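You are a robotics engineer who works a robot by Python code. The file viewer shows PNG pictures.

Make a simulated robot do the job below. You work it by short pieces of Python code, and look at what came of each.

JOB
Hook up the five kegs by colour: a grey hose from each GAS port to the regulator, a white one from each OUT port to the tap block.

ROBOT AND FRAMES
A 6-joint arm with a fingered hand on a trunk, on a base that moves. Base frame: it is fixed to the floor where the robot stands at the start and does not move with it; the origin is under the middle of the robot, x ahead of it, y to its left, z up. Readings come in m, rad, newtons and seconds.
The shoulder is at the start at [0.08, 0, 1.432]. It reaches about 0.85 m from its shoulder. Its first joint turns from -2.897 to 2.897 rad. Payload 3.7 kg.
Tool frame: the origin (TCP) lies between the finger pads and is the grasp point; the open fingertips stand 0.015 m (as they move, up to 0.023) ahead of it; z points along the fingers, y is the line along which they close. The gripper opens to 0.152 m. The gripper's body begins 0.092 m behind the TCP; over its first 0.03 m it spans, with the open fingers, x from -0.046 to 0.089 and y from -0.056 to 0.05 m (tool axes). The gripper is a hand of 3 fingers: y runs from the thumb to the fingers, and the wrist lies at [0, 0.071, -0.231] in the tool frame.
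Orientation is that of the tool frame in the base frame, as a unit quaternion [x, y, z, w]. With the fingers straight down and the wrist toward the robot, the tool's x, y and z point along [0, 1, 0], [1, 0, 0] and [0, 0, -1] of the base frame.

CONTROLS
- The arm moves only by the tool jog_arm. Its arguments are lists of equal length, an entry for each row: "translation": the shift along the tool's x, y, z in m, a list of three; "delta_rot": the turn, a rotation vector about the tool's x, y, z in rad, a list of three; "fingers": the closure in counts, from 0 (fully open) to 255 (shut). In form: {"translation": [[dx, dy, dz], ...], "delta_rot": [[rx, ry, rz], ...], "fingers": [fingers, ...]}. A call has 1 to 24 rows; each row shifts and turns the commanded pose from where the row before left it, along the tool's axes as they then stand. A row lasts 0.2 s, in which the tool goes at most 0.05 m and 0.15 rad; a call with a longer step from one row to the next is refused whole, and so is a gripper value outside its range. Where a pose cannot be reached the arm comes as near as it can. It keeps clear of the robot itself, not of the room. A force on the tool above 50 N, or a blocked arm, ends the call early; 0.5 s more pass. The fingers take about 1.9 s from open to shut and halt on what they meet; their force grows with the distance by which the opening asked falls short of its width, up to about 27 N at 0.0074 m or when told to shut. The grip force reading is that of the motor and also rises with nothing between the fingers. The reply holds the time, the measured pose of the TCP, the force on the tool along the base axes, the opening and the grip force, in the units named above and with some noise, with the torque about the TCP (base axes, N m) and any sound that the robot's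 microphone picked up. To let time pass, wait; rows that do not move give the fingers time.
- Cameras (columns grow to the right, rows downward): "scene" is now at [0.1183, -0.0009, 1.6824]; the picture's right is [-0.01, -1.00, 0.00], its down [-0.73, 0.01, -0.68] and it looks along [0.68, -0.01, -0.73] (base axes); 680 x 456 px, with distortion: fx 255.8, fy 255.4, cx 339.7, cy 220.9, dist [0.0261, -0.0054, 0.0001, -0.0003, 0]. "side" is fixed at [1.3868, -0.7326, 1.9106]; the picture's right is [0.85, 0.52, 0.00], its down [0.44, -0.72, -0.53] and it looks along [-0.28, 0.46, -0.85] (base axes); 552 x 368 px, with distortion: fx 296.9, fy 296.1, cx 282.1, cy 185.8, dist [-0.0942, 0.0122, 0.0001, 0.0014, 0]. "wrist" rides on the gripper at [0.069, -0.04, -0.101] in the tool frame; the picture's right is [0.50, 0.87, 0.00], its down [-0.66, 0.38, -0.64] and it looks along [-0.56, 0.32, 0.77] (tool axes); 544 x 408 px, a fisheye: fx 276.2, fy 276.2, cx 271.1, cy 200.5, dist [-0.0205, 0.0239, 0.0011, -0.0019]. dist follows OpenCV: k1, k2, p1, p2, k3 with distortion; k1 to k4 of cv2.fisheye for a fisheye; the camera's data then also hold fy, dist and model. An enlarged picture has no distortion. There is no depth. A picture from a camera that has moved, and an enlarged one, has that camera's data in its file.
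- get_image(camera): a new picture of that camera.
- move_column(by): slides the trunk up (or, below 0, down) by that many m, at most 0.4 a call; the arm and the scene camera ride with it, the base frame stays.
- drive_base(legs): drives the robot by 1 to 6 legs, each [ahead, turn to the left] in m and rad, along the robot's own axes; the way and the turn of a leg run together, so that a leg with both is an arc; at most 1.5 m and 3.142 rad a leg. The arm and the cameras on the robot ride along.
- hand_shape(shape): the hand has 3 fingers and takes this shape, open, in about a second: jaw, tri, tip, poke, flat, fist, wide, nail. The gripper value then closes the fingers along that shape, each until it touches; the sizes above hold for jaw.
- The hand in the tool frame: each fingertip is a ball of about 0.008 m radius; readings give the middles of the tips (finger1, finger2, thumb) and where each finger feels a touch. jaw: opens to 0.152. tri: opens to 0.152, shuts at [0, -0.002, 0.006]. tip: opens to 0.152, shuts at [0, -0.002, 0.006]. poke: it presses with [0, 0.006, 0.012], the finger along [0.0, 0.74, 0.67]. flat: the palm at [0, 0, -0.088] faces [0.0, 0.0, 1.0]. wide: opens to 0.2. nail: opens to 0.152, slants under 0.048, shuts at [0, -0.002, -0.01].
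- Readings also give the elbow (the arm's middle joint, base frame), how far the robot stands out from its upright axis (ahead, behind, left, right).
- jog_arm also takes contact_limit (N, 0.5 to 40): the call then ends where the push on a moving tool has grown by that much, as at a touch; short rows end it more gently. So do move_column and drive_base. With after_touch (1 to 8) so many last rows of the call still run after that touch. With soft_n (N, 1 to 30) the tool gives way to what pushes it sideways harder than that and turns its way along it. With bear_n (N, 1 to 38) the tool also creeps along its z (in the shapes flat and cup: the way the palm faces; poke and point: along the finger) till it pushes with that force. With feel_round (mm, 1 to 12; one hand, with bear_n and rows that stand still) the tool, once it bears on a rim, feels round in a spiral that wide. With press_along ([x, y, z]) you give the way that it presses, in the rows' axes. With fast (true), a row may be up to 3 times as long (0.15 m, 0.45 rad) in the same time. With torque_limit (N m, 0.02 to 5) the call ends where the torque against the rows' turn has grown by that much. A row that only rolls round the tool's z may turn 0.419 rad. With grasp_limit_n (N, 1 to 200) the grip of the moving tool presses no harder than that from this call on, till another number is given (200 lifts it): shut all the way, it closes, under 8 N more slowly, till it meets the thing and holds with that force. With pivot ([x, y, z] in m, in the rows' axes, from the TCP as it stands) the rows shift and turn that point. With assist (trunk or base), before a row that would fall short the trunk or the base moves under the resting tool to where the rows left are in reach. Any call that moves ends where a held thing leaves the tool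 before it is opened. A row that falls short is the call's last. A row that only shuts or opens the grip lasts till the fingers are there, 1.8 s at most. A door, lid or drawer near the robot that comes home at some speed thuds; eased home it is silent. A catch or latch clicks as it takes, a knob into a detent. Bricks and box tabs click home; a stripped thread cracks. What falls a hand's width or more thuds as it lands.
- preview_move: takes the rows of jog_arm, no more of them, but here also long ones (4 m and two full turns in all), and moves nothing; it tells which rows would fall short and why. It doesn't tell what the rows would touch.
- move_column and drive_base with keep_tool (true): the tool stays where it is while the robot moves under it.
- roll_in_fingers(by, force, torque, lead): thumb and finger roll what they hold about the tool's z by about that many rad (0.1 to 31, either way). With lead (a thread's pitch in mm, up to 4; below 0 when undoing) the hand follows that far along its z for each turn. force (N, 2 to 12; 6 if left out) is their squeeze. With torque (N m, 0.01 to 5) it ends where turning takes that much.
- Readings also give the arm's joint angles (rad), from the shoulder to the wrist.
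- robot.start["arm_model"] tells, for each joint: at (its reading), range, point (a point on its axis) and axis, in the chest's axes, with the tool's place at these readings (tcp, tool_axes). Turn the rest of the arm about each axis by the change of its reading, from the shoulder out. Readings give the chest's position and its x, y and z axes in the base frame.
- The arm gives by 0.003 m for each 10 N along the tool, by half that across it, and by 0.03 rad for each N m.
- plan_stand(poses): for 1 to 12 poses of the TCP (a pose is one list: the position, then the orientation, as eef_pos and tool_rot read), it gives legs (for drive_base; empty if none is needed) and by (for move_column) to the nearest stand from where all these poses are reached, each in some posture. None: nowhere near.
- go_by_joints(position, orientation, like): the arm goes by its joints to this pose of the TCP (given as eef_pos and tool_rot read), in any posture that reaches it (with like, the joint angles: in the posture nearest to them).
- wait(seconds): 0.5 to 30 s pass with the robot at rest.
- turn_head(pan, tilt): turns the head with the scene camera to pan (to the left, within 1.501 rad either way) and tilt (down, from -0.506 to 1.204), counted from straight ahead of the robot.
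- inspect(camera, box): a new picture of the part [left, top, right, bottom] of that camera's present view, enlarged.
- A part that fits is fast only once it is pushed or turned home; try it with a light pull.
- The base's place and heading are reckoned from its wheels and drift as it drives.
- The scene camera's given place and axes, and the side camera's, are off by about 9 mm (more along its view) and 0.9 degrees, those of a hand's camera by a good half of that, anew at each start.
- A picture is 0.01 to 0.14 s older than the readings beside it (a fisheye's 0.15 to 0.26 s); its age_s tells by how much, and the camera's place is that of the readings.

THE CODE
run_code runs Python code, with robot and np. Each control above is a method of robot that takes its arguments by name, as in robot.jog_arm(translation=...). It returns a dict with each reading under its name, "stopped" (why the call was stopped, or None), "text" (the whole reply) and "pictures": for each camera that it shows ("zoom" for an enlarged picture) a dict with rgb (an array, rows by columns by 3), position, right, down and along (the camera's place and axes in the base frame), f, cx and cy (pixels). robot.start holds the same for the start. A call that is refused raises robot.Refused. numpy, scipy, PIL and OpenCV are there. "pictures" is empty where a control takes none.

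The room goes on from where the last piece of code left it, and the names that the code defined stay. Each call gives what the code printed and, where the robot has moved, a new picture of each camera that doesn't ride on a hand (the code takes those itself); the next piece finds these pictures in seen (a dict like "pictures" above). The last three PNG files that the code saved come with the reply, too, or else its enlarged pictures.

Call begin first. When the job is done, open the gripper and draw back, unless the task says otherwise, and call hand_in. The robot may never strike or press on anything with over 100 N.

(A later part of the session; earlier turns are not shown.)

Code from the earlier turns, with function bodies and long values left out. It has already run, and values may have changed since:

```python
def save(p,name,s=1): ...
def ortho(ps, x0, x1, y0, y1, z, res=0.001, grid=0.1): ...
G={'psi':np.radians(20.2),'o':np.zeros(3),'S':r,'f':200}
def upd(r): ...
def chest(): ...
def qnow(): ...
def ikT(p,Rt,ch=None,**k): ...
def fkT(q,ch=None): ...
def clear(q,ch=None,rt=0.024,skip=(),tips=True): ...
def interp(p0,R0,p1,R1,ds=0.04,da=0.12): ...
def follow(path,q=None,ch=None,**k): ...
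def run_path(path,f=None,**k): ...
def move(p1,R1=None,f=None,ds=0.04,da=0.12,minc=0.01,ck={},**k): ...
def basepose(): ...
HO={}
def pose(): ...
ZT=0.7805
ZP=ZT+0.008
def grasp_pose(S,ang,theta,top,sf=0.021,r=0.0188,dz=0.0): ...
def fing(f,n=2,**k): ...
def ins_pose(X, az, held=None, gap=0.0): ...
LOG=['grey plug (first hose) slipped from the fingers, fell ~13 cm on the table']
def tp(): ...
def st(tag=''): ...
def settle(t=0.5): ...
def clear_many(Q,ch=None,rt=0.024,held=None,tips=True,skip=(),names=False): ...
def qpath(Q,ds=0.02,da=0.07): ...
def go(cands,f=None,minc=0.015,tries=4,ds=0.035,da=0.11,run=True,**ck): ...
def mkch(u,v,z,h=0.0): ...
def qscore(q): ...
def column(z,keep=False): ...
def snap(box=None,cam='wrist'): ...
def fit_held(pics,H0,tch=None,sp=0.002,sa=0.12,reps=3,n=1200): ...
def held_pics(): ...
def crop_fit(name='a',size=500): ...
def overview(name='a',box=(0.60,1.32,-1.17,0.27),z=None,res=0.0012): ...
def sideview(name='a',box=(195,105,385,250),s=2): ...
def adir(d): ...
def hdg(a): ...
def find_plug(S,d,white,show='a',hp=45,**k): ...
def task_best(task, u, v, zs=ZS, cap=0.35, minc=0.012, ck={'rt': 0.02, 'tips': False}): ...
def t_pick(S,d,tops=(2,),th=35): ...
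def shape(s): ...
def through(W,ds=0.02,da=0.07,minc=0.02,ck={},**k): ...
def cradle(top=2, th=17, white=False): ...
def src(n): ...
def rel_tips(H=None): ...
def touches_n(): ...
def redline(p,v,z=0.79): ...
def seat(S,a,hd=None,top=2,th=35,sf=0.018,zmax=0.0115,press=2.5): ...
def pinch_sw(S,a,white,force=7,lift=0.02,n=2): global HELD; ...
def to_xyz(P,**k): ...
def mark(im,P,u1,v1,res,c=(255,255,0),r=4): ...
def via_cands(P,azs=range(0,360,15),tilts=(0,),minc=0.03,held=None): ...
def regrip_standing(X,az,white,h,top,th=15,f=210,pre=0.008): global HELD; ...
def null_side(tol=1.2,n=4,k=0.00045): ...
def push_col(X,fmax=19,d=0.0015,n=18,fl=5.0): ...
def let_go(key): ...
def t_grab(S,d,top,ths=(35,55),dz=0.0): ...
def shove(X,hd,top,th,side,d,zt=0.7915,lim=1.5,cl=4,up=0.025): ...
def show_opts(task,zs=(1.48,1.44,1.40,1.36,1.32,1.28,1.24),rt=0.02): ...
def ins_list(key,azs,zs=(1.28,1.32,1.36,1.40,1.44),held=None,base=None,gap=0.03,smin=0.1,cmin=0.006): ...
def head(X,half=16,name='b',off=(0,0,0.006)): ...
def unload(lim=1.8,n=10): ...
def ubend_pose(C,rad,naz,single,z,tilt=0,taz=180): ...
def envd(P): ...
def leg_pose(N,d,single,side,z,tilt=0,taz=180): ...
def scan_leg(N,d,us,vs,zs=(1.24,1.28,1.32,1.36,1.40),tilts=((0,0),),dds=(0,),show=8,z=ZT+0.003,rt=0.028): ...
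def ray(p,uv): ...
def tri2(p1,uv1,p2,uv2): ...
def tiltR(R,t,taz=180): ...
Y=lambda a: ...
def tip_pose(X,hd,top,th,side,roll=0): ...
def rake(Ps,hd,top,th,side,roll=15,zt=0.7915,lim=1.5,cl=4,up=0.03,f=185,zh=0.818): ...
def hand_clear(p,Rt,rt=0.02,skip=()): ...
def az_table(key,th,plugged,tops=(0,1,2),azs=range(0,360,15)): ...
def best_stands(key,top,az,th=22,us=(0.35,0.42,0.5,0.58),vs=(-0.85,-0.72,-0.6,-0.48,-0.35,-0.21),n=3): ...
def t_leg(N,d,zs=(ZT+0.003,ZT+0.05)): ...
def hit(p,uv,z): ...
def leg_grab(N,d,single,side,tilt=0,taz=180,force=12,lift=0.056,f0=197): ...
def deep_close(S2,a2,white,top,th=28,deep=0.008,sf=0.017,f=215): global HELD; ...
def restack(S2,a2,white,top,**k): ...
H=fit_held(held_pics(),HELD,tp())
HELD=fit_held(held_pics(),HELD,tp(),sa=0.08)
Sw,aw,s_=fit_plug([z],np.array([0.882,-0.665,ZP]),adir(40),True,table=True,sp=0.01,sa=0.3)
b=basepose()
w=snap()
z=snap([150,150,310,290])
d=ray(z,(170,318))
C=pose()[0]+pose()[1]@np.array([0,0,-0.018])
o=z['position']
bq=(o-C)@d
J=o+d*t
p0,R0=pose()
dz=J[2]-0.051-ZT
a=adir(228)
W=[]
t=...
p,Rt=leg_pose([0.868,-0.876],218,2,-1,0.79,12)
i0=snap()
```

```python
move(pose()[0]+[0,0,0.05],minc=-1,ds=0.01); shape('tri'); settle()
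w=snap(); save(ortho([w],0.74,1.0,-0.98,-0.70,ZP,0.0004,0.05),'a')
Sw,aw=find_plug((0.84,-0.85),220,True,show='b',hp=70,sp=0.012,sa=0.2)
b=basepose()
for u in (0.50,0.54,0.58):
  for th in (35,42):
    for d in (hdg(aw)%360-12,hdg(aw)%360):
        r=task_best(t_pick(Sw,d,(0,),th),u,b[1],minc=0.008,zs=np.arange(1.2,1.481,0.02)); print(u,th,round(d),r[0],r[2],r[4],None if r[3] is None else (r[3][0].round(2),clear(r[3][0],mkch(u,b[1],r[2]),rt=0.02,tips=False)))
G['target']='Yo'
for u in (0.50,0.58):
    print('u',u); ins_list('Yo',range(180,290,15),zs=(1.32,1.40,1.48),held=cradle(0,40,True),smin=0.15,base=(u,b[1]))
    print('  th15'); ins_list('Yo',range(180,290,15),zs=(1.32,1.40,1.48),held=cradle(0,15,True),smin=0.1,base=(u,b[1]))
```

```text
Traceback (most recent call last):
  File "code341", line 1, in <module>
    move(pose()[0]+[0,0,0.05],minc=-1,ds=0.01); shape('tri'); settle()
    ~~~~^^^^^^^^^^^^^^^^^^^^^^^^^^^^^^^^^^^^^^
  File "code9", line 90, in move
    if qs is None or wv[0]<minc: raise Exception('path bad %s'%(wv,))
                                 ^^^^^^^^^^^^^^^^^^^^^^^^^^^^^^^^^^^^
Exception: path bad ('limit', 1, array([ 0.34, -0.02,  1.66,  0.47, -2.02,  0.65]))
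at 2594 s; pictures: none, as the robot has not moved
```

```python
to_xyz(pose()[0]+[0,-0.01,0.06]); print(clear(qnow(),rt=0.085)); shape('tri'); settle()
w=snap(); save(ortho([w],0.74,1.0,-0.98,-0.70,ZP,0.0004,0.05),'a')
Sw,aw=find_plug((0.84,-0.85),220,True,show='b',hp=70,sp=0.012,sa=0.2)
b=basepose()
for u in (0.50,0.54,0.58):
  for th in (35,42):
    for d in (hdg(aw)%360-12,hdg(aw)%360):
        r=task_best(t_pick(Sw,d,(0,),th),u,b[1],minc=0.008,zs=np.arange(1.2,1.481,0.02)); print(u,th,round(d),r[0],r[2],r[4],None if r[3] is None else (r[3][0].round(2),clear(r[3][0],mkch(u,b[1],r[2]),rt=0.02,tips=False)))
G['target']='Yo'
for u in (0.50,0.58):
    print('u',u); ins_list('Yo',range(180,290,15),zs=(1.32,1.40,1.48),held=cradle(0,40,True),smin=0.15,base=(u,b[1]))
    print('  th15'); ins_list('Yo',range(180,290,15),zs=(1.32,1.40,1.48),held=cradle(0,15,True),smin=0.1,base=(u,b[1]))
```

```text
free shift (0.0467, 'self', 'elbow', 40) [ 0.38 -0.16  1.94  0.46 -1.95  0.61]
[ 0.87  -0.888  0.923] [0.5, -0.1, -0.5] None
(0.0534, 'kegP', 'tk2')
plug [ 0.8313 -0.8629  0.7895] -113.3 0.799
0.5 35 235 -0.15 1.4400000000000002 -0.002 (array([-0.5 ,  0.36,  0.63, -0.8 , -1.31, -2.5 ]), (0.0014, 'plugPg', 'fore'))
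0.5 35 247 -0.62 1.4600000000000002 -0.018 (array([-0.58,  0.3 ,  0.64, -0.86, -1.2 , -2.53]), (-0.0263, 'plugPg', 'fore'))
0.5 42 235 0.24 1.4600000000000002 0.007 (array([-0.47,  0.27,  0.78, -0.77, -1.24, -2.5 ]), (0.0046, 'plugPg', 'fore'))
0.5 42 247 -0.5 1.4800000000000002 -0.016 (array([-0.54,  0.21,  0.77, -0.83, -1.11, -2.54]), (-0.0127, 'plugPg', 'fore'))
0.54 35 235 0.11 1.4600000000000002 0.005 (array([-0.56,  0.28,  0.68, -0.78, -1.32, -2.43]), (0.0074, 'kegP', 'fore'))
0.54 35 247 -0.47 1.4800000000000002 -0.013 (array([-0.66,  0.23,  0.64, -0.85, -1.2 , -2.44]), (-0.0193, 'plugPg', 'fore'))
0.54 42 235 0.28 1.4800000000000002 0.011 (array([-0.53,  0.19,  0.81, -0.76, -1.24, -2.42]), (0.0107, 'plugPg', 'fore'))
0.54 42 247 -0.38 1.4800000000000002 -0.013 (array([-0.62,  0.08,  0.95, -0.79, -1.19, -2.53]), (-0.0125, 'kegP', 'fore'))
0.58 35 235 0.24 1.4600000000000002 0.005 (array([-0.64,  0.14,  0.89, -0.74, -1.42, -2.44]), (0.0039, 'kegP', 'fore'))
0.58 35 247 -0.38 1.4800000000000002 -0.014 (array([-0.75,  0.1 ,  0.83, -0.79, -1.3 , -2.43]), (-0.0145, 'plugPg', 'fore'))
0.58 42 235 0.35 1.4800000000000002 0.01 (array([-0.61,  0.06,  0.98, -0.73, -1.32, -2.41]), (0.0096, 'kegP', 'fore'))
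0.58 42 247 -0.28 1.4800000000000002 -0.011 (array([-0.72, -0.02,  1.08, -0.76, -1.27, -2.49]), (-0.0121, 'kegP', 'fore'))
u 0.5
210 (0.33, 1.32, (0.0259, 'plugYg', 'f2m'), [-0.93, 0.89, 0.92, -1.03, -1.2, -1.37])
225 (0.48, 1.32, (0.0164, 'kegR', 'f1k1'), [-0.85, 0.78, 1.14, -0.79, -1.01, -1.69])
225 (0.31, 1.4, (0.0164, 'kegR', 'f1k1'), [-0.85, 0.76, 0.89, -0.95, -0.83, -1.43])
  th15
255 (0.12, 1.32, (0.0305, 'kegR', 'f1m'), [-0.74, 1.14, 0.61, -0.25, -0.93, -2.51])
u 0.58
195 (0.34, 1.32, (0.0183, 'plugYg', 'f2m'), [-1.1, 0.88, 0.93, -1.17, -1.59, -1.18])
210 (0.57, 1.32, (0.01, 'plugBg', 'elbow'), [-1.05, 0.72, 1.26, -1.05, -1.4, -1.46])
210 (0.41, 1.4, (0.0259, 'plugYg', 'f2m'), [-1.05, 0.68, 1.04, -1.11, -1.27, -1.22])
225 (0.56, 1.4, (0.0164, 'kegR', 'f1k1'), [-0.98, 0.56, 1.25, -0.92, -1.04, -1.51])
225 (0.33, 1.48, (0.0164, 'kegR', 'f1k1'), [-0.98, 0.58, 0.93, -1.11, -0.87, -1.18])
  th15
210 (0.21, 1.32, (0.0134, 'plugYg', 'f2m'), [-0.98, 1.08, 0.75, -0.81, -1.54, -1.65])
225 (0.38, 1.32, (0.02, 'plugYg', 'f2m'), [-0.95, 0.97, 0.99, -0.69, -1.44, -1.94])
225 (0.24, 1.4, (0.02, 'plugYg', 'f2m'), [-0.95, 0.92, 0.8, -0.73, -1.25, -1.78])
240 (0.47, 1.32, (0.0281, 'plugYg', 'f2m'), [-0.9, 0.91, 1.13, -0.51, -1.34, -2.22])
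240 (0.36, 1.4, (0.0281, 'plugYg', 'f2m'), [-0.9, 0.84, 0.96, -0.55, -1.13, -2.09])
255 (0.48, 1.32, (0.0305, 'kegR', 'f1m'), [-0.85, 0.88, 1.18, -0.29, -1.26, -2.5])
255 (0.4, 1.4, (0.0305, 'kegR', 'f1m'), [-0.85, 0.81, 1.03, -0.32, -1.03, -2.42])
270 (0.22, 1.4, (0.0301, 'kegR', 'f1m'), [-0.79, 0.81, 1.01, -0.05, -0.97, -2.78])
270 (0.21, 1.32, (0.0301, 'kegR', 'f1m'), [-0.79, 0.89, 1.17, -0.04, -1.2, -2.79])
at 2597 s; pictures: scene, side, a.png, b.png
```

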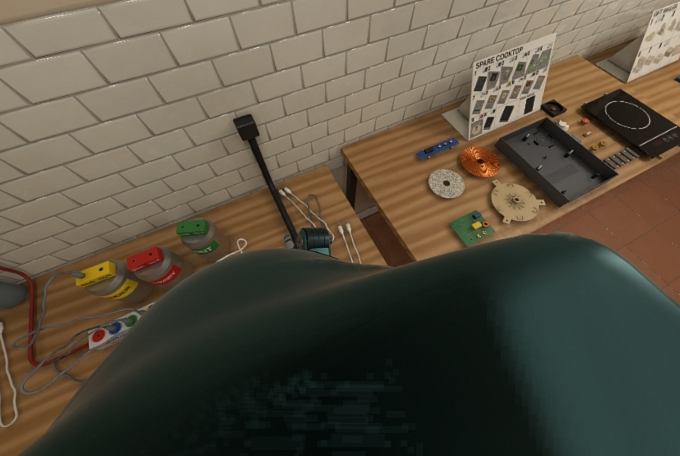

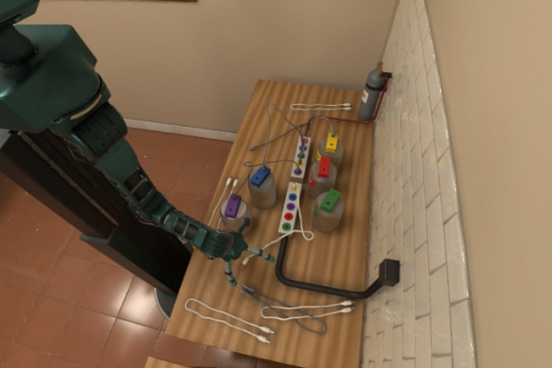

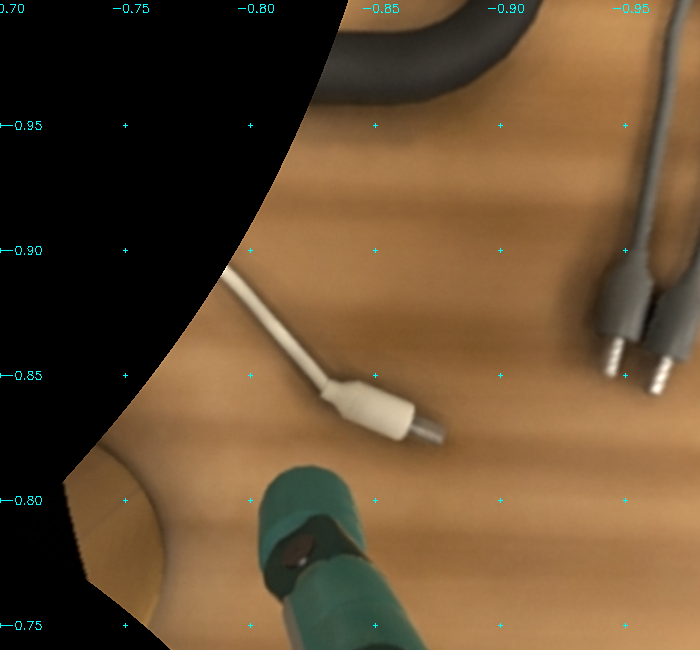

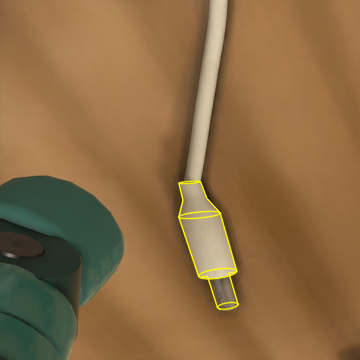

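```python
J=Sw-aw*0.036
for u in (0.54,0.575):
  for th in (35,40):
    for d in (205,215,225):
        S_=J+adir(d)*0.036; out=[]
        for zc in (1.42,1.44,1.46,1.48):
            ch=mkch(u,b[1],zc); Q=[[q for q in ikT(pp,Rt,ch) if q[4]<0] for pp,Rt in t_pick(S_,d,(0,),th)[0][1]]
            if not all(Q): continue
            Q=np.array([q[0] for q in Q]); out.append((round(float(min(qscore(q) for q in Q)),2),zc,clear_many(Q,ch,rt=0.02,tips=False,names=True,skip=('table',))[:3]))
        print(u,th,d,sorted(out,reverse=True)[:2])
```

```text
0.54 35 205 [(0.21, 1.42, (0.0156, 'kegP', 'elbow')), (0.04, 1.44, (0.0187, 'black', 'palm'))]
0.54 35 215 [(0.25, 1.42, (0.0059, 'kegP', 'elbow')), (0.15, 1.44, (0.0206, 'black', 'tb'))]
0.54 35 225 [(0.3, 1.42, (-0.0061, 'kegP', 'fore')), (0.24, 1.44, (0.0074, 'kegP', 'fore'))]
0.54 40 205 [(0.27, 1.44, (0.0277, 'kegP', 'elbow')), (0.21, 1.42, (0.0114, 'kegP', 'elbow'))]
0.54 40 215 [(0.32, 1.44, (0.0144, 'kegP', 'fore')), (0.26, 1.42, (0.0026, 'kegP', 'fore'))]
0.54 40 225 [(0.38, 1.44, (0.0027, 'kegP', 'fore')), (0.32, 1.42, (-0.0088, 'kegP', 'fore'))]
0.575 35 205 [(0.22, 1.44, (0.0187, 'black', 'palm')), (0.15, 1.42, (0.0069, 'kegP', 'elbow'))]
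0.575 35 215 [(0.26, 1.44, (0.0155, 'kegP', 'elbow')), (0.2, 1.42, (-0.0003, 'kegP', 'elbow'))]
0.575 35 225 [(0.31, 1.44, (0.0028, 'kegP', 'fore')), (0.25, 1.42, (-0.0083, 'kegP', 'fore'))]
0.575 40 205 [(0.28, 1.46, (0.0284, 'black', 'tb')), (0.23, 1.44, (0.0213, 'kegP', 'elbow'))]
0.575 40 215 [(0.33, 1.46, (0.0226, 'kegP', 'fore')), (0.28, 1.44, (0.0107, 'kegP', 'fore'))]
0.575 40 225 [(0.38, 1.46, (0.0114, 'kegP', 'fore')), (0.33, 1.44, (-0.0002, 'kegP', 'fore'))]
at 2597 s; pictures: none, as the robot has not moved
```

```python
fing(200); G['top']=0; TOP=0
r=upd(robot.drive_base(legs=[[0.07,0.0]])); print(basepose().round(3))
p,Rt=grasp_pose(J+adir(215)*0.036,np.radians(212),np.radians(45),0); c=[q for q in ikT(p+[0,0,0.06],Rt) if q[4]<0]; print(c,qnow().round(2))
Q=go(c,rt=0.026,minc=0.012,run=False,iters=14,zmin=0.88); print(clear_many(Q[::2],rt=0.026,names=True),[fkT(q)[0].round(2).tolist() for q in Q[::50]])
r=run_path(qpath(Q,0.025,0.1)); fing(150); settle()
Sw,aw=find_plug(Sw,hdg(aw),True,show='b',hp=70,sp=0.006)
```

```text
[ 0.575 -0.839  0.023]
[array([-0.42175519,  0.01777143,  1.34350454, -0.63185281, -1.65527485,
       -2.40735036])] [ 0.38 -0.16  1.94  0.46 -1.95  0.61]
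(0.0328, 'kegP', 'f2k1', 199) [[0.94, -0.89, 0.92], [0.95, -0.89, 0.91], [0.95, -0.88, 0.9], [0.94, -0.87, 0.9], [0.92, -0.87, 0.9], [0.91, -0.87, 0.91], [0.89, -0.86, 0.91], [0.86, -0.85, 0.89]]
plug [ 0.8317 -0.8634  0.7889] -112.4 0.629
at 2611 s; pictures: scene, side, b.png
```

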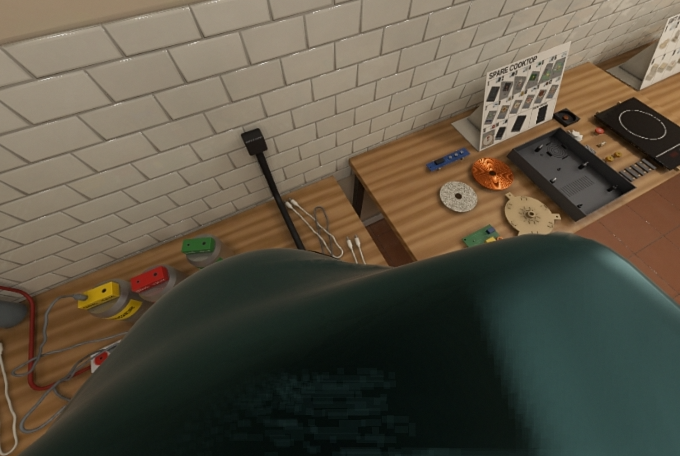

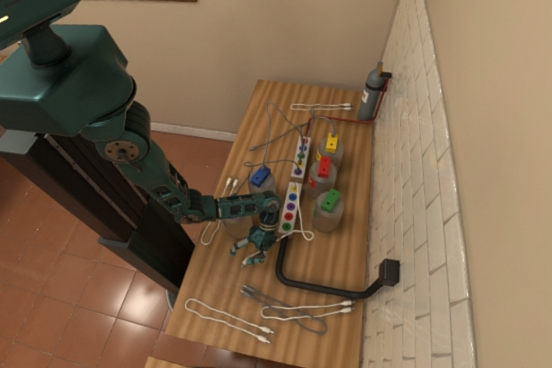

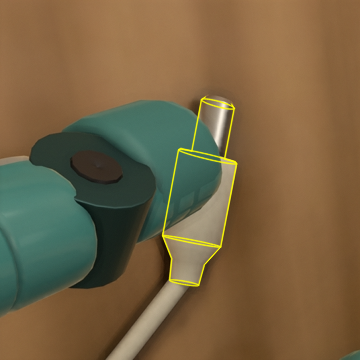

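```python
J=Sw-aw*0.036
Ps=[J+0.034*adir(f)+0.0165*adir(f+90) for f in np.linspace(hdg(aw)%360+6,200,6)]
fing(185); p,Rt,i=tip_pose([*Ps[0][:2],0.7915],212,0,48,1,8); q=[q for q in ikT(p,Rt) if q[4]<0]; print(q,clear(q[0],rt=0.03,tips=False))
ok=rake(Ps,212,0,48,+1,roll=8)
fing(150); settle(); w=snap(); save(ortho([w],0.74,1.0,-0.98,-0.70,ZP,0.0004,0.05),'a')
Sw,aw=find_plug(J+adir(212)*0.036,215,True,show='b',hp=70,sp=0.008,sa=0.2)
```

```text
[array([-0.28160058,  0.04650361,  1.15813773, -0.52719574, -1.40831506,
       -2.45183039])] (0.0202, 'table', 'tm')
down z 0.8096 tipz [0.8245 0.7988 0.7917] r [0.0295 0.0293 0.0294] tz [0.0064 0.0059 0.0061] [False, False, False] chord None 0.0422 0.0 [-0.4, -0.3, 0.0]
pushed z 0.8089 tipz [0.8238 0.7981 0.791 ] r [0.0295 0.0293 0.0294] tz [0.0064 0.0059 0.0061] [False, False, False] chord None 0.0422 0.0 [0.0, -1.2, -1.7]
plug [ 0.8144 -0.8447  0.788 ] -145.5 0.641
at 2622 s; pictures: scene, side, a.png, b.png
```

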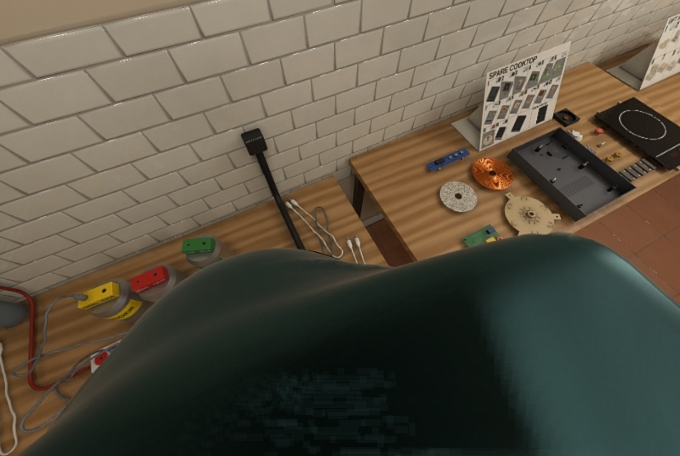

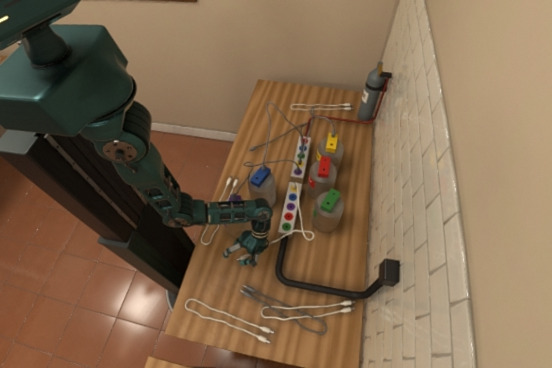

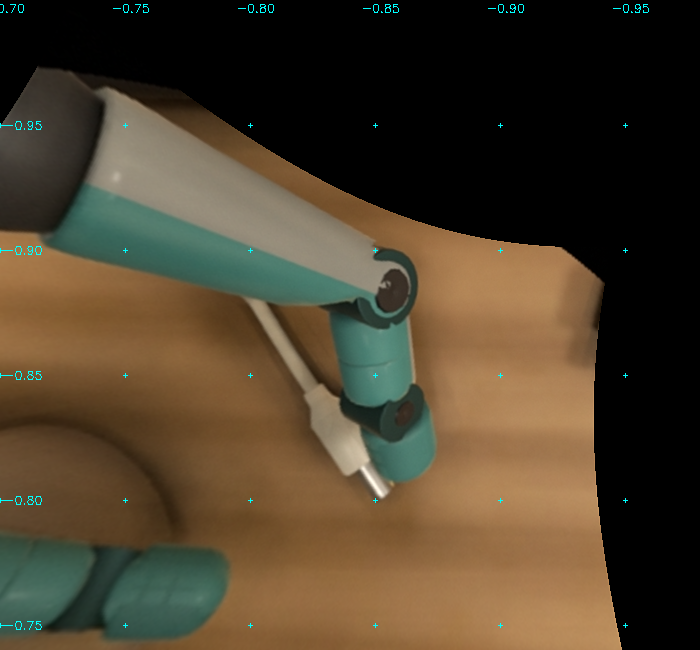

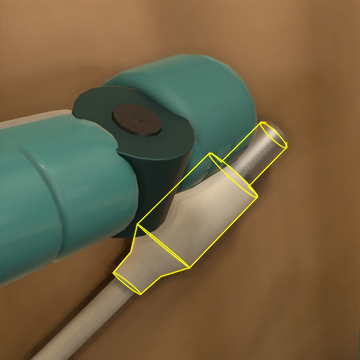

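```python
show_opts(t_pick(Sw,hdg(aw),(0,),36),zs=(1.47,1.46,1.45,1.44))
fing(203); p,Rt=grasp_pose(Sw,np.radians(hdg(aw)),np.radians(36),0,sf=0.019)
move(p+[0,0,0.05],Rt,minc=0.005,ck={'tips':False,'rt':0.024}); column(1.452); move(p+[0,0,0.028],Rt,minc=0.005,ck={'tips':False,'rt':0.024}); fing(150); settle()
Sw,aw=find_plug(Sw,hdg(aw),True,show='b',hp=70,sp=0.003); print(qnow().round(2))
ok=seat(Sw,aw,top=0,sf=0.019,th=36)
if ok: pinch_sw(Sw,aw,True,force=6,n=1)
```

```text
0 1.47 0.1 (0.0102, 'table', 'f2m') [-0.47  0.3   0.6  -0.65 -1.42 -2.21] [-0.47  0.16  1.   -0.64 -1.63 -2.37]
0 1.46 0.2 (0.0102, 'table', 'f2m') [-0.47  0.25  0.73 -0.64 -1.49 -2.26] [-0.47  0.14  1.07 -0.64 -1.67 -2.4 ]
0 1.45 0.27 (0.0102, 'table', 'f2m') [-0.47  0.22  0.84 -0.64 -1.54 -2.3 ] [-0.47  0.13  1.14 -0.65 -1.71 -2.43]
0 1.44 0.26 (0.0102, 'table', 'f2m') [-0.47  0.19  0.92 -0.64 -1.59 -2.34] [-0.47  0.11  1.2  -0.65 -1.75 -2.46]
plug [ 0.8147 -0.8444  0.7891] -145.4 0.798
[-0.47  0.15  1.03 -0.64 -1.65 -2.38]
208 z 0.8021 tipz [0.8162 0.7888 0.7889] r [0.0218 0.0226 0.0223] tz [0.0059 0.0062 0.0067] [False, False, True] chord None 0.0276 0.0 [0.1, 0.1, 1.7]
219 z 0.7997 tipz [0.8111 0.7892 0.7899] r [0.018  0.0173 0.0166] tz [0.0052 0.0062 0.0046] [False, True, True] chord 26.9 0.0213 0.6 [-0.2, -1.2, 6.5]
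pinched z 0.7986 tipz [0.8049 0.7883 0.7899] r [0.0096 0.0168 0.0161] tz [0.0024 0.0048 0.0043] [False, True, True] chord 19.3 0.0193 5.7 [0.7, -0.5, 3.8]
lifted z 0.8174 tipz [0.8237 0.8071 0.8086] r [0.0096 0.0168 0.0161] tz [0.0024 0.0048 0.0043] [False, True, True] chord 15.6 0.0192 6.2 [-0.1, 0.7, 0.2]
held [ 2.8  0.4 21.4] [0.576 0.277 0.769] th 39.7 score 0.564 off []
tips (behind shoulder, left, up) mm [[10.3, -0.3, 17.6], [21.0, -14.1, 2.1], [19.2, 14.1, 2.4]]
at 2640 s; pictures: scene, side, b.png, a.png
```

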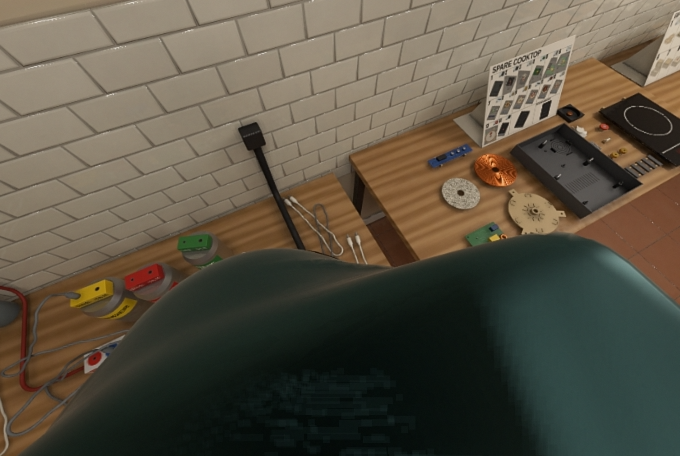

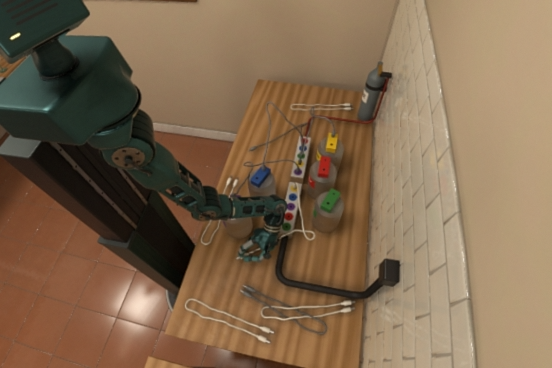

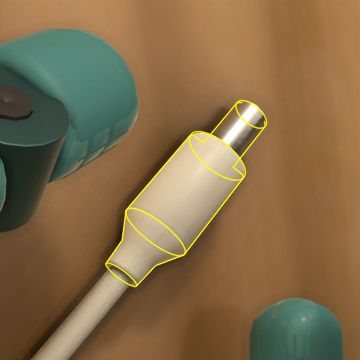

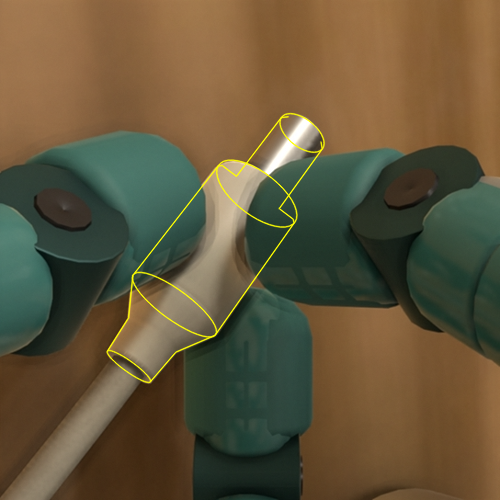

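```python
G['target']='Yo'; column(1.48); st('col')
ins_list('Yo',range(215,250,5),zs=(1.40,1.44,1.48),smin=0.15)
az=228
W=[ins_pose([0.90,-0.76,1.00],np.radians(190)),ins_pose([0.99,-0.58,1.04],np.radians(215)),ins_pose(HO['Yo'],np.radians(az),gap=0.04)]
for w_ in W: print([q.round(2) for q in ikT(*w_) if q[4]<0])
p,Rt=pose(); path=[]
for p1,R1 in W: path+=interp(p,Rt,p1,R1,0.012,0.05); p,Rt=p1,R1
qs,wv=follow(path,rt=0.02); print(len(path),wv); print(None if qs is None else np.array(qs)[::6].round(2))
```

```text
col z 0.8435 tipz [0.8498 0.8333 0.8348] r [0.0096 0.0168 0.0161] tz [0.0024 0.0048 0.0043] [False, True, True] chord 15.9 0.0192 5.8 [0.7, 1.1, 0.6]
215 (0.49, 1.4, (0.0315, 'kegR', 'f1m'), [-1.0, 0.63, 1.15, -1.03, -1.25, -1.29])
215 (0.38, 1.44, (0.0315, 'kegR', 'f1m'), [-1.0, 0.63, 1.0, -1.08, -1.18, -1.15])
220 (0.54, 1.4, (0.0258, 'kegR', 'f1m'), [-0.98, 0.59, 1.22, -0.97, -1.17, -1.38])
220 (0.44, 1.44, (0.0258, 'kegR', 'f1m'), [-0.98, 0.59, 1.08, -1.03, -1.1, -1.25])
225 (0.58, 1.4, (0.0203, 'kegR', 'f1m'), [-0.95, 0.56, 1.28, -0.9, -1.1, -1.48])
225 (0.48, 1.44, (0.0203, 'kegR', 'f1m'), [-0.95, 0.55, 1.14, -0.97, -1.01, -1.35])
230 (0.61, 1.4, (0.015, 'kegR', 'f1m'), [-0.91, 0.54, 1.32, -0.82, -1.03, -1.58])
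230 (0.52, 1.44, (0.015, 'kegR', 'f1m'), [-0.91, 0.53, 1.19, -0.89, -0.93, -1.45])
235 (0.63, 1.4, (0.0104, 'kegR', 'f1m'), [-0.88, 0.52, 1.36, -0.72, -0.95, -1.69])
235 (0.54, 1.44, (0.0104, 'kegR', 'f1m'), [-0.88, 0.51, 1.23, -0.8, -0.85, -1.57])
240 (0.65, 1.4, (0.0069, 'kegR', 'f1m'), [-0.84, 0.51, 1.38, -0.61, -0.89, -1.82])
240 (0.56, 1.44, (0.0069, 'kegR', 'f1m'), [-0.84, 0.49, 1.25, -0.69, -0.78, -1.7])
[array([-1.1 , -0.52,  2.32, -1.17, -1.72, -1.08])]
[array([-0.93, -0.07,  2.15, -0.93, -1.36, -1.58])]
[array([-0.93,  0.54,  1.18, -0.92, -0.97, -1.41])]
71 (0.0256, 'kegP', 'f2k1', 0)
[[-0.48  0.12  1.1  -0.64 -1.64 -2.36]
 [-0.49 -0.06  1.58 -0.66 -1.71 -2.3 ]
 [-0.53 -0.19  1.91 -0.69 -1.7  -2.15]
 [-0.61 -0.31  2.14 -0.75 -1.66 -1.94]
 [-0.75 -0.42  2.28 -0.88 -1.62 -1.63]
 [-0.97 -0.5   2.33 -1.06 -1.67 -1.26]
 [-1.06 -0.44  2.31 -1.15 -1.65 -1.18]
 [-1.   -0.29  2.26 -1.08 -1.51 -1.37]
 [-0.94 -0.13  2.18 -0.97 -1.39 -1.53]
 [-0.93  0.04  2.   -0.91 -1.31 -1.58]
 [-0.93  0.21  1.75 -0.89 -1.21 -1.55]
 [-0.93  0.39  1.44 -0.89 -1.08 -1.49]]
at 2641 s; pictures: scene, side
```

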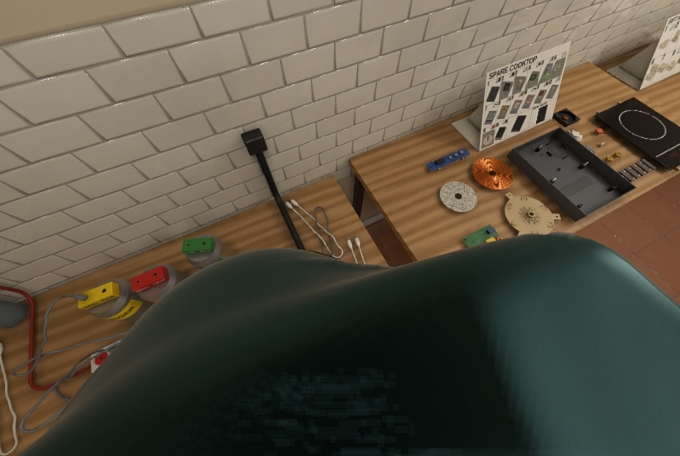

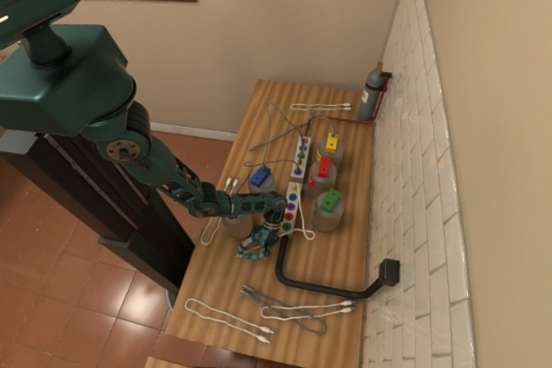

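```python
def carry(W,ds=0.012,da=0.05,chunk=12,minc=0.012,rt=0.02,**k):
    p,Rt=pose(); path=[]
    for p1,R1 in W: path+=interp(p,Rt,p1,R1,ds,da); p,Rt=p1,R1
    qs,wv=follow(path,rt=rt); print(len(path),wv,None if qs is None else np.array(qs)[[len(qs)//2,-1]].round(2).tolist())
    if qs is None or wv[0]<minc: raise Exception('carry path bad')
    for i in range(0,len(path),chunk):
        r=run_path(path[i:i+chunk],**k); F=np.array(r['wrist_force'])
        if r['stopped'] or touches_n()<2 or np.linalg.norm(F)>3.5: st('!! %d'%i); return False
    settle(); st('carried'); return True
az=222
ok=carry([ins_pose([0.94,-0.78,1.00],np.radians(205)),ins_pose([1.0,-0.60,1.04],np.radians(218))])
H=fit_held(held_pics(),HELD,tp(),sa=0.2); rel_tips(H); crop_fit('b'); sideview('a',(215,120,385,290))
```

```text
50 (0.0266, 'kegP', 'f2k1', 0) [[-0.39, -0.47, 2.32, -0.64, -1.19, -1.95], [-0.81, -0.12, 2.19, -0.82, -1.24, -1.68]]
Traceback (most recent call last):
  File "code348", line 11, in <module>
    ok=carry([ins_pose([0.94,-0.78,1.00],np.radians(205)),ins_pose([1.0,-0.60,1.04],np.radians(218))])
  File "code348", line 7, in carry
    r=run_path(path[i:i+chunk],**k); F=np.array(r['wrist_force'])
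  File "code9", line 82, in run_path
    r=upd(robot.jog_arm(translation=T[i:i+24],delta_rot=D[i:i+24],fingers=[int(f)]*len(T[i:i+24]),**k))
          ~~~~~~~~~~~~~^^^^^^^^^^^^^^^^^^^^^^^^^^^^^^^^^^^^^^^^^^^^^^^^^^^^^^^^^^^^^^^^^^^^^^^^^^^^^^^
Refused: row 1 steps farther than a row can; nothing moved
at 2647 s; pictures: scene, side
```

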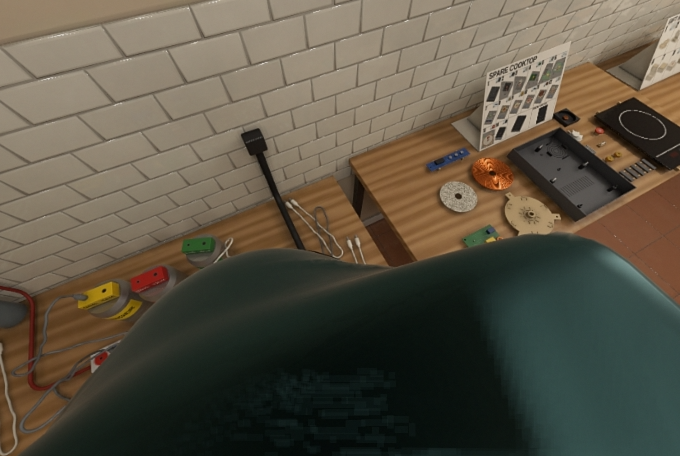

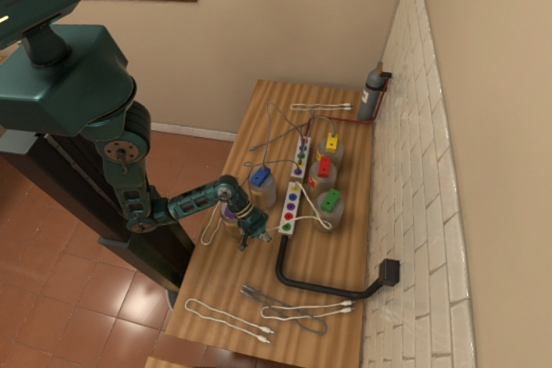

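```python
print(G['S']['text'][-700:]); st(); print(qnow().round(2),pose()[0].round(3))
```

```text
], [0.0003, -0.0161, 0.0043]]
touch: [[0.0067, -0.0004, 0.0103], [-0.0106, 0.0021, 0.0054], [-0.0028, -0.0107, 0.0064]]
joint angles: [-0.4, -0.379, 0.0, 2.253, -0.606, -1.358, -2.098]
elbow: [0.824, -0.6518, 1.1485]
out of reach, approached as far as the arm can: row 11 (row 11: the arm would meet the robot's body; short by 0.007 m and 0.052 rad)
joints allow a turn about the tool's z of: [0.873, 0.0]
trunk travel left (down, up): [-0.84, 0.0]
robot x, y, heading: [0.8156, -0.6141, 0.332]
stands out: [0.374, 0.268, 0.304, 0.304]
chest position: [0.8167, -0.6166, 1.4783]
chest axes: [[0.9449, 0.3275, -0.0001], [-0.3275, 0.9449, -0.0001], [0.0001, 0.0001, 1.0]]
head pan, tilt: [-0.497, 1.098]
 z 0.9699 tipz [0.9661 0.9661 0.9669] r [0.0096 0.0159 0.0161] tz [0.0024 0.0048 0.0043] [True, True, True] chord 15.0 0.0189 6.2 [0.0, -0.6, 0.2]
[-0.4  -0.38  2.25 -0.61 -1.36 -2.1 ] [ 0.897 -0.799  0.97 ]
at 2647 s; pictures: none, as the robot has not moved
```

```python
def carry(W,ds=0.012,da=0.05,chunk=12,minc=0.012,rt=0.02,**k):
    p,Rt=pose(); path=[]
    for p1,R1 in W: path+=interp(p,Rt,np.array(p1,float),R1,ds,da); p,Rt=np.array(p1,float),R1
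    qs,wv=follow(path,rt=rt); print(len(path),wv,None if qs is None else (np.array(qs)[[len(qs)//2,-1]].round(2).tolist(),'q2min',round(min(q[1] for q in qs),2)))
    if qs is None or wv[0]<minc or min(q[1] for q in qs)<min(-0.32,qnow()[1]-0.005): raise Exception('carry path bad')
    for i in range(0,len(path),chunk):
        r=run_path(path[i:i+chunk],**k); F=np.array(r['wrist_force'])
        if r['stopped'] or touches_n()<2 or np.linalg.norm(F)>3.5 or 'out of reach' in r['text']: st('!! %d'%i); return False
    settle(); st('carried'); return True
R0=pose()[1]
ok=carry([([0.97,-0.76,1.02],R0),ins_pose([1.02,-0.64,1.04],np.radians(215))])
H=fit_held(held_pics(),HELD,tp(),sa=0.2); rel_tips(H); crop_fit('b'); sideview('a',(215,120,385,290))
```

```text
21 (0.0881, 'kegP', 'f1k1', 0) ([[-0.46, -0.09, 2.22, -0.61, -1.52, -2.15], [-0.67, -0.14, 2.22, -0.76, -1.19, -1.74]], 'q2min', np.float64(-0.34))
STOPPED stopped in row 6: the held thing left the tool; the commanded pose is now the measured one
!! 12 z 1.0531 tipz [1.0422 1.0508 1.0496] r [0.0117 0.0112 0.0116] tz [0.0062 0.006  0.0064] [False, False, False] chord None 0.0052 0.0 [-0.4, -0.3, -0.3]
held [-1.8  0.2 15.4] [0.581 0.319 0.749] th 41.5 score 0.308 off [-1. -0.]
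tips (behind shoulder, left, up) mm [[-1.8, 0.8, 15.9], [9.9, -8.5, 3.3], [9.2, 11.5, 2.9]]
at 2656 s; pictures: scene, side, b.png, a.png
```

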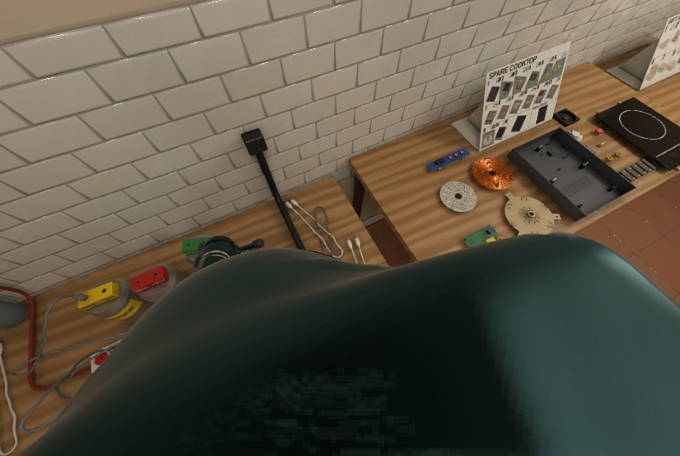

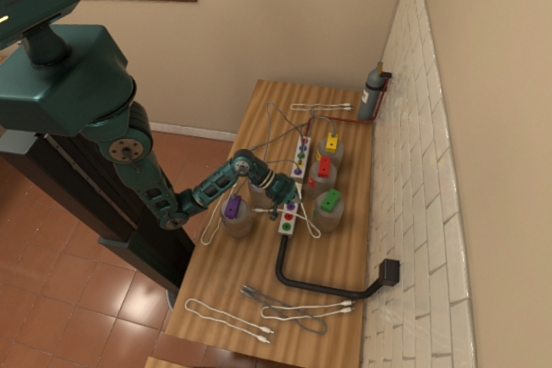

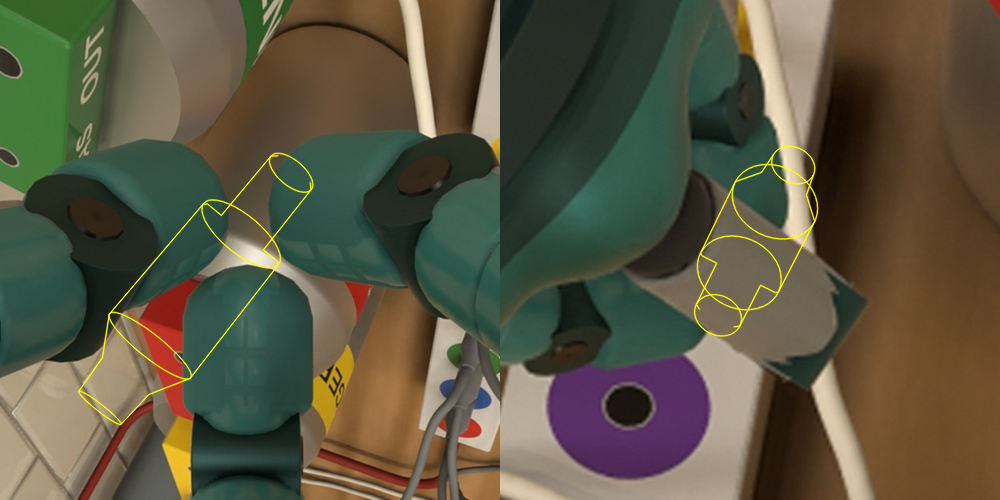

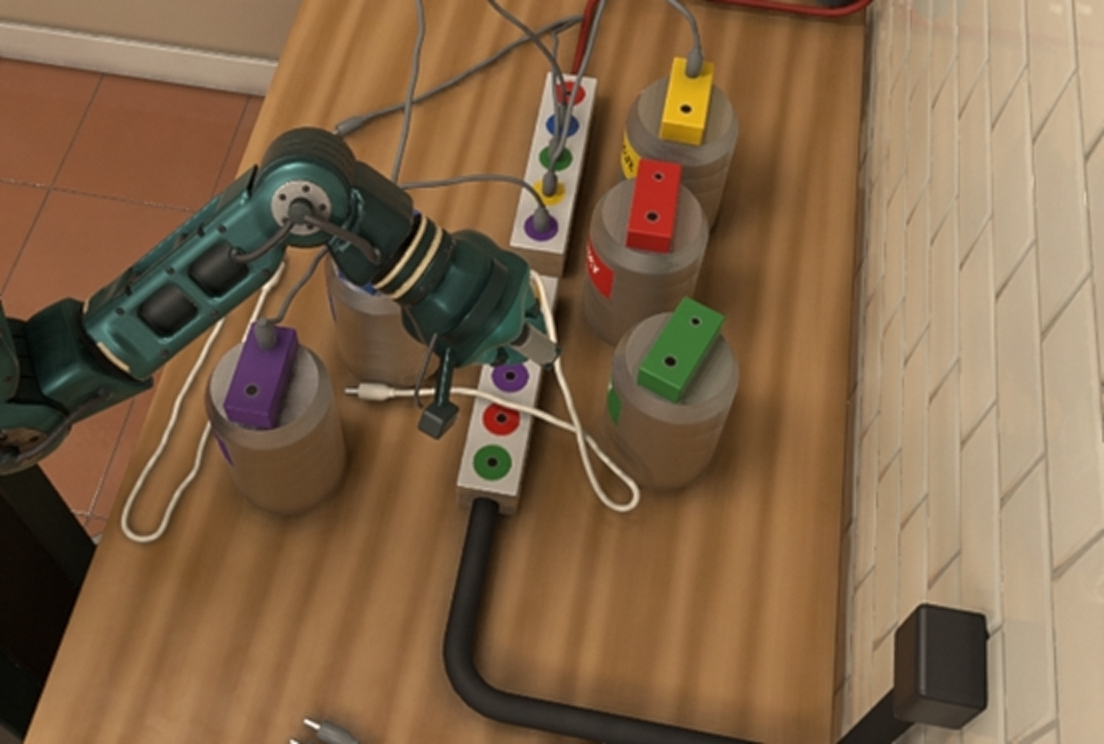

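```python
LOG.append('white W2 swivel plug slipped from pinch while carried to Yo, fell ~25 cm onto the table')
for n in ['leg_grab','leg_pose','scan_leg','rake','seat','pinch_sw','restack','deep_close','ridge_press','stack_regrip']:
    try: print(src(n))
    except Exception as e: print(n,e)
```

```text
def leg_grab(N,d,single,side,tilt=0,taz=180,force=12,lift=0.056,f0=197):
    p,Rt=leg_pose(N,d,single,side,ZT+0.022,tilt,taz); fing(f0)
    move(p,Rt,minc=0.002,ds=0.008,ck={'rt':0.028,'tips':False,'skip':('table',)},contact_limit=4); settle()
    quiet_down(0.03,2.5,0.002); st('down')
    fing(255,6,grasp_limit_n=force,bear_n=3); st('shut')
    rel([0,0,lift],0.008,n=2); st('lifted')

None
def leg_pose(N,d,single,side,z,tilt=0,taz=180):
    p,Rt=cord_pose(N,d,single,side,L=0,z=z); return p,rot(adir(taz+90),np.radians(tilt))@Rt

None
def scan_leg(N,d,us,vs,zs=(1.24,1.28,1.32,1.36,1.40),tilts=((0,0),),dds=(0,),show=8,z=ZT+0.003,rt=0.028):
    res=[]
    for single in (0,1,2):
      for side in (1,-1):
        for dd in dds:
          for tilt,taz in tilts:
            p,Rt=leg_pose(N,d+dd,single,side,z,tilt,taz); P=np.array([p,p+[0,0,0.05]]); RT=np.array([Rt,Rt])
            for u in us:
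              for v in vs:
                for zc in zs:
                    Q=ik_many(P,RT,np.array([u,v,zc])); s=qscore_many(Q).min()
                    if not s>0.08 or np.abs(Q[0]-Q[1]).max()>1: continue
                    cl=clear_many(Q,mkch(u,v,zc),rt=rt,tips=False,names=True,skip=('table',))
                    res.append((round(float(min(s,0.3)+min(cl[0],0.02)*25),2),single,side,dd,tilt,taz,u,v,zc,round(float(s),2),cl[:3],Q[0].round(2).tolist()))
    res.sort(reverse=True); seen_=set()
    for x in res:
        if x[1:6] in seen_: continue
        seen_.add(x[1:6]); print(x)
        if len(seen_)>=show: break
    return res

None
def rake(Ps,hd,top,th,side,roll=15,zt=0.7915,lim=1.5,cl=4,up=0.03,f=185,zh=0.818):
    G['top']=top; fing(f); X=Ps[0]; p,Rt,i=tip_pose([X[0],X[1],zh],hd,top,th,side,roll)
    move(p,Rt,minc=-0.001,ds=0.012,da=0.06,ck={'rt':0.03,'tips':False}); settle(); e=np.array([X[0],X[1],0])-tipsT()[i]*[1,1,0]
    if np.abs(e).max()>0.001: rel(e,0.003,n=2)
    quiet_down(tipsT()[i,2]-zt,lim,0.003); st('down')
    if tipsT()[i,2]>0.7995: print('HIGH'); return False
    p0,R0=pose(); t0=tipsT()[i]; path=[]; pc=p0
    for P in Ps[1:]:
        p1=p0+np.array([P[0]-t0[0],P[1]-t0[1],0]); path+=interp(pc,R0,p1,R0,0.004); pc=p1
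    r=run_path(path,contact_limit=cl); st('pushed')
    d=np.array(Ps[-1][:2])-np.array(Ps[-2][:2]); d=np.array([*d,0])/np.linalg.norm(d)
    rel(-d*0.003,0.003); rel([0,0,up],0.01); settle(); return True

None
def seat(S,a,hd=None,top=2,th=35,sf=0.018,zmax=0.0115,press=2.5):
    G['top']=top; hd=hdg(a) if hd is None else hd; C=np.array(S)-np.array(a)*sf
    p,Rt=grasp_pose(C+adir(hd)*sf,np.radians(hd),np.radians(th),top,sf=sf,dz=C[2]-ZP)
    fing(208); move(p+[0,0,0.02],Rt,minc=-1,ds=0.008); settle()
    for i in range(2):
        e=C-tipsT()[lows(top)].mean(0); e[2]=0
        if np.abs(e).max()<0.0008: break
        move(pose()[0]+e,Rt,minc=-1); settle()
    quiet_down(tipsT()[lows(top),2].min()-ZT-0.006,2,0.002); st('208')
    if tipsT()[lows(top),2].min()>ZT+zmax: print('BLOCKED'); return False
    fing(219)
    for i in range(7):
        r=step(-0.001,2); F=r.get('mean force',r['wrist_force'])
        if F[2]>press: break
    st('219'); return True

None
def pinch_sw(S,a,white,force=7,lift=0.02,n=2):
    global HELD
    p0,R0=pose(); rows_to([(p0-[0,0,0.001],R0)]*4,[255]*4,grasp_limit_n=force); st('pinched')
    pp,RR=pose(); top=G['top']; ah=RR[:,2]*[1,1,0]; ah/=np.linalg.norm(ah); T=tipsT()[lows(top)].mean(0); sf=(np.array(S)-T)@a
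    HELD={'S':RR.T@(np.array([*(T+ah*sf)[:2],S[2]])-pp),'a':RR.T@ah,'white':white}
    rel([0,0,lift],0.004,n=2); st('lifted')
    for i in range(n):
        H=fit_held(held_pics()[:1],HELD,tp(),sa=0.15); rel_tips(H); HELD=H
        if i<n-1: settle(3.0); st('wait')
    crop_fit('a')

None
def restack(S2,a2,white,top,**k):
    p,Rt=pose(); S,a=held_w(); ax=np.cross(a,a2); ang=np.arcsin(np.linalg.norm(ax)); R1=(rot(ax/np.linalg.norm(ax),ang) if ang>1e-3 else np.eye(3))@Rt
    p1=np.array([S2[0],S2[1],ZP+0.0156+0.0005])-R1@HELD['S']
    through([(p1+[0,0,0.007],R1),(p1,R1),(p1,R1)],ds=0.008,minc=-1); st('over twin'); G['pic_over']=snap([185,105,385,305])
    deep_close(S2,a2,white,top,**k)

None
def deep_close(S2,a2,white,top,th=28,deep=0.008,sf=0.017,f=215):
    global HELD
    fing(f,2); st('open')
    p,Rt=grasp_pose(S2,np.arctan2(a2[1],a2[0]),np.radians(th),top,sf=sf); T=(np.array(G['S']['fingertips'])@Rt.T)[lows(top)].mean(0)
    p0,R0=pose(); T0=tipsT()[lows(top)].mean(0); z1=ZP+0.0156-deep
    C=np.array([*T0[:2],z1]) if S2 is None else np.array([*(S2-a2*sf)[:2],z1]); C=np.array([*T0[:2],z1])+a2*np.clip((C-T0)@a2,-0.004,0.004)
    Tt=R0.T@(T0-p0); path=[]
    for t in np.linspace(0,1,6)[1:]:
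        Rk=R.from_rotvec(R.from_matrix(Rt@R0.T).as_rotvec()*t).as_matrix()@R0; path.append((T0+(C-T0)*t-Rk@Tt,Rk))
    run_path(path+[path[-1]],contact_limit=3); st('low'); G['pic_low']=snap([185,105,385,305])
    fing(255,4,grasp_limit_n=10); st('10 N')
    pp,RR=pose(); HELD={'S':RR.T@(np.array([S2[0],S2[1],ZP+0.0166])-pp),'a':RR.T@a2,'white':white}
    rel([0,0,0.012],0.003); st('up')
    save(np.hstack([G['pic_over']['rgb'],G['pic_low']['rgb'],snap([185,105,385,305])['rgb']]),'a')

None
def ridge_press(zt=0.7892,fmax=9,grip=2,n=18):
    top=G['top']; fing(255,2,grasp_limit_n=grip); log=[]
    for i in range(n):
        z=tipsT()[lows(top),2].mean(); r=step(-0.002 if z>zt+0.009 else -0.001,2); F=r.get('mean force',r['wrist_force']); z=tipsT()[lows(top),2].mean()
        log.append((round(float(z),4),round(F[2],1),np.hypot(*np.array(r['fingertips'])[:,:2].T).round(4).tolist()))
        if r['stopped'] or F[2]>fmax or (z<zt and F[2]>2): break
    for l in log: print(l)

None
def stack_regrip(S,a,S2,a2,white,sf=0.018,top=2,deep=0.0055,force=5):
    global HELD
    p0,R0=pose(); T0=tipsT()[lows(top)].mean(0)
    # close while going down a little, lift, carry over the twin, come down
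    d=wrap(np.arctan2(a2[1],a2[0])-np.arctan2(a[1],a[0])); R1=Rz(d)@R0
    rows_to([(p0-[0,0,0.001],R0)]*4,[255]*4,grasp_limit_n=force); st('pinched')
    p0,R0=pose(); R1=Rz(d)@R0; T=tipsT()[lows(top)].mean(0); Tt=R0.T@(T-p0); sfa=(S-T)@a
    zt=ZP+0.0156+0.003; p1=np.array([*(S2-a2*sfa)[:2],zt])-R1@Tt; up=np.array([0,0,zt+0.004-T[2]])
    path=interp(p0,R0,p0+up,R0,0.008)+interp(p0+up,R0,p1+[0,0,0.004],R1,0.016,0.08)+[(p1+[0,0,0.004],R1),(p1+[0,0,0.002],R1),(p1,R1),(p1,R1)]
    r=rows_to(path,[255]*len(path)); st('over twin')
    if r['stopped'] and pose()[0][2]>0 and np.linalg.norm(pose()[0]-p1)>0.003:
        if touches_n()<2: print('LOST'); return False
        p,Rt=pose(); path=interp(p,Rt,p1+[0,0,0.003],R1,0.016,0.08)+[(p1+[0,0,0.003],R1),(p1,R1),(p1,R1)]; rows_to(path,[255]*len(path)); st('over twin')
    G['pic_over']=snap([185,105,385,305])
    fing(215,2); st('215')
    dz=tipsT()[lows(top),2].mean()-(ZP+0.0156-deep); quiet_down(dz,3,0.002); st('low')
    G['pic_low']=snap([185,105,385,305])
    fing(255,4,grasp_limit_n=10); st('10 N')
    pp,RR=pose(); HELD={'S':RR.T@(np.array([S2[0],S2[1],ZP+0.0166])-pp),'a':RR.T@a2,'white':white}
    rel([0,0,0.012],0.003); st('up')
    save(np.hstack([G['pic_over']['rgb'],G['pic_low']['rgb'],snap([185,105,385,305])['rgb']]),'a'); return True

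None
at 2656 s; pictures: none, as the robot has not moved
```

```python
fing(200,2,grasp_limit_n=200); st()
sideview('a'); overview('b')
w=snap(); save(w,'c')
print(basepose(),chest()[0],qnow().round(2))
```

```text
z 1.0532 tipz [1.036  1.0536 1.0528] r [0.0251 0.0242 0.0247] tz [0.0063 0.0067 0.0061] [False, False, False] chord None 0.0341 0.0 [-0.4, 0.4, -0.6]
[ 0.57503557 -0.83936295  0.02257575] [ 0.5751011  -0.84211354  1.4783    ] [-0.57 -0.13  2.25 -0.65 -1.35 -1.95]
at 2657 s; pictures: scene, side, a.png, b.png, c.png
```

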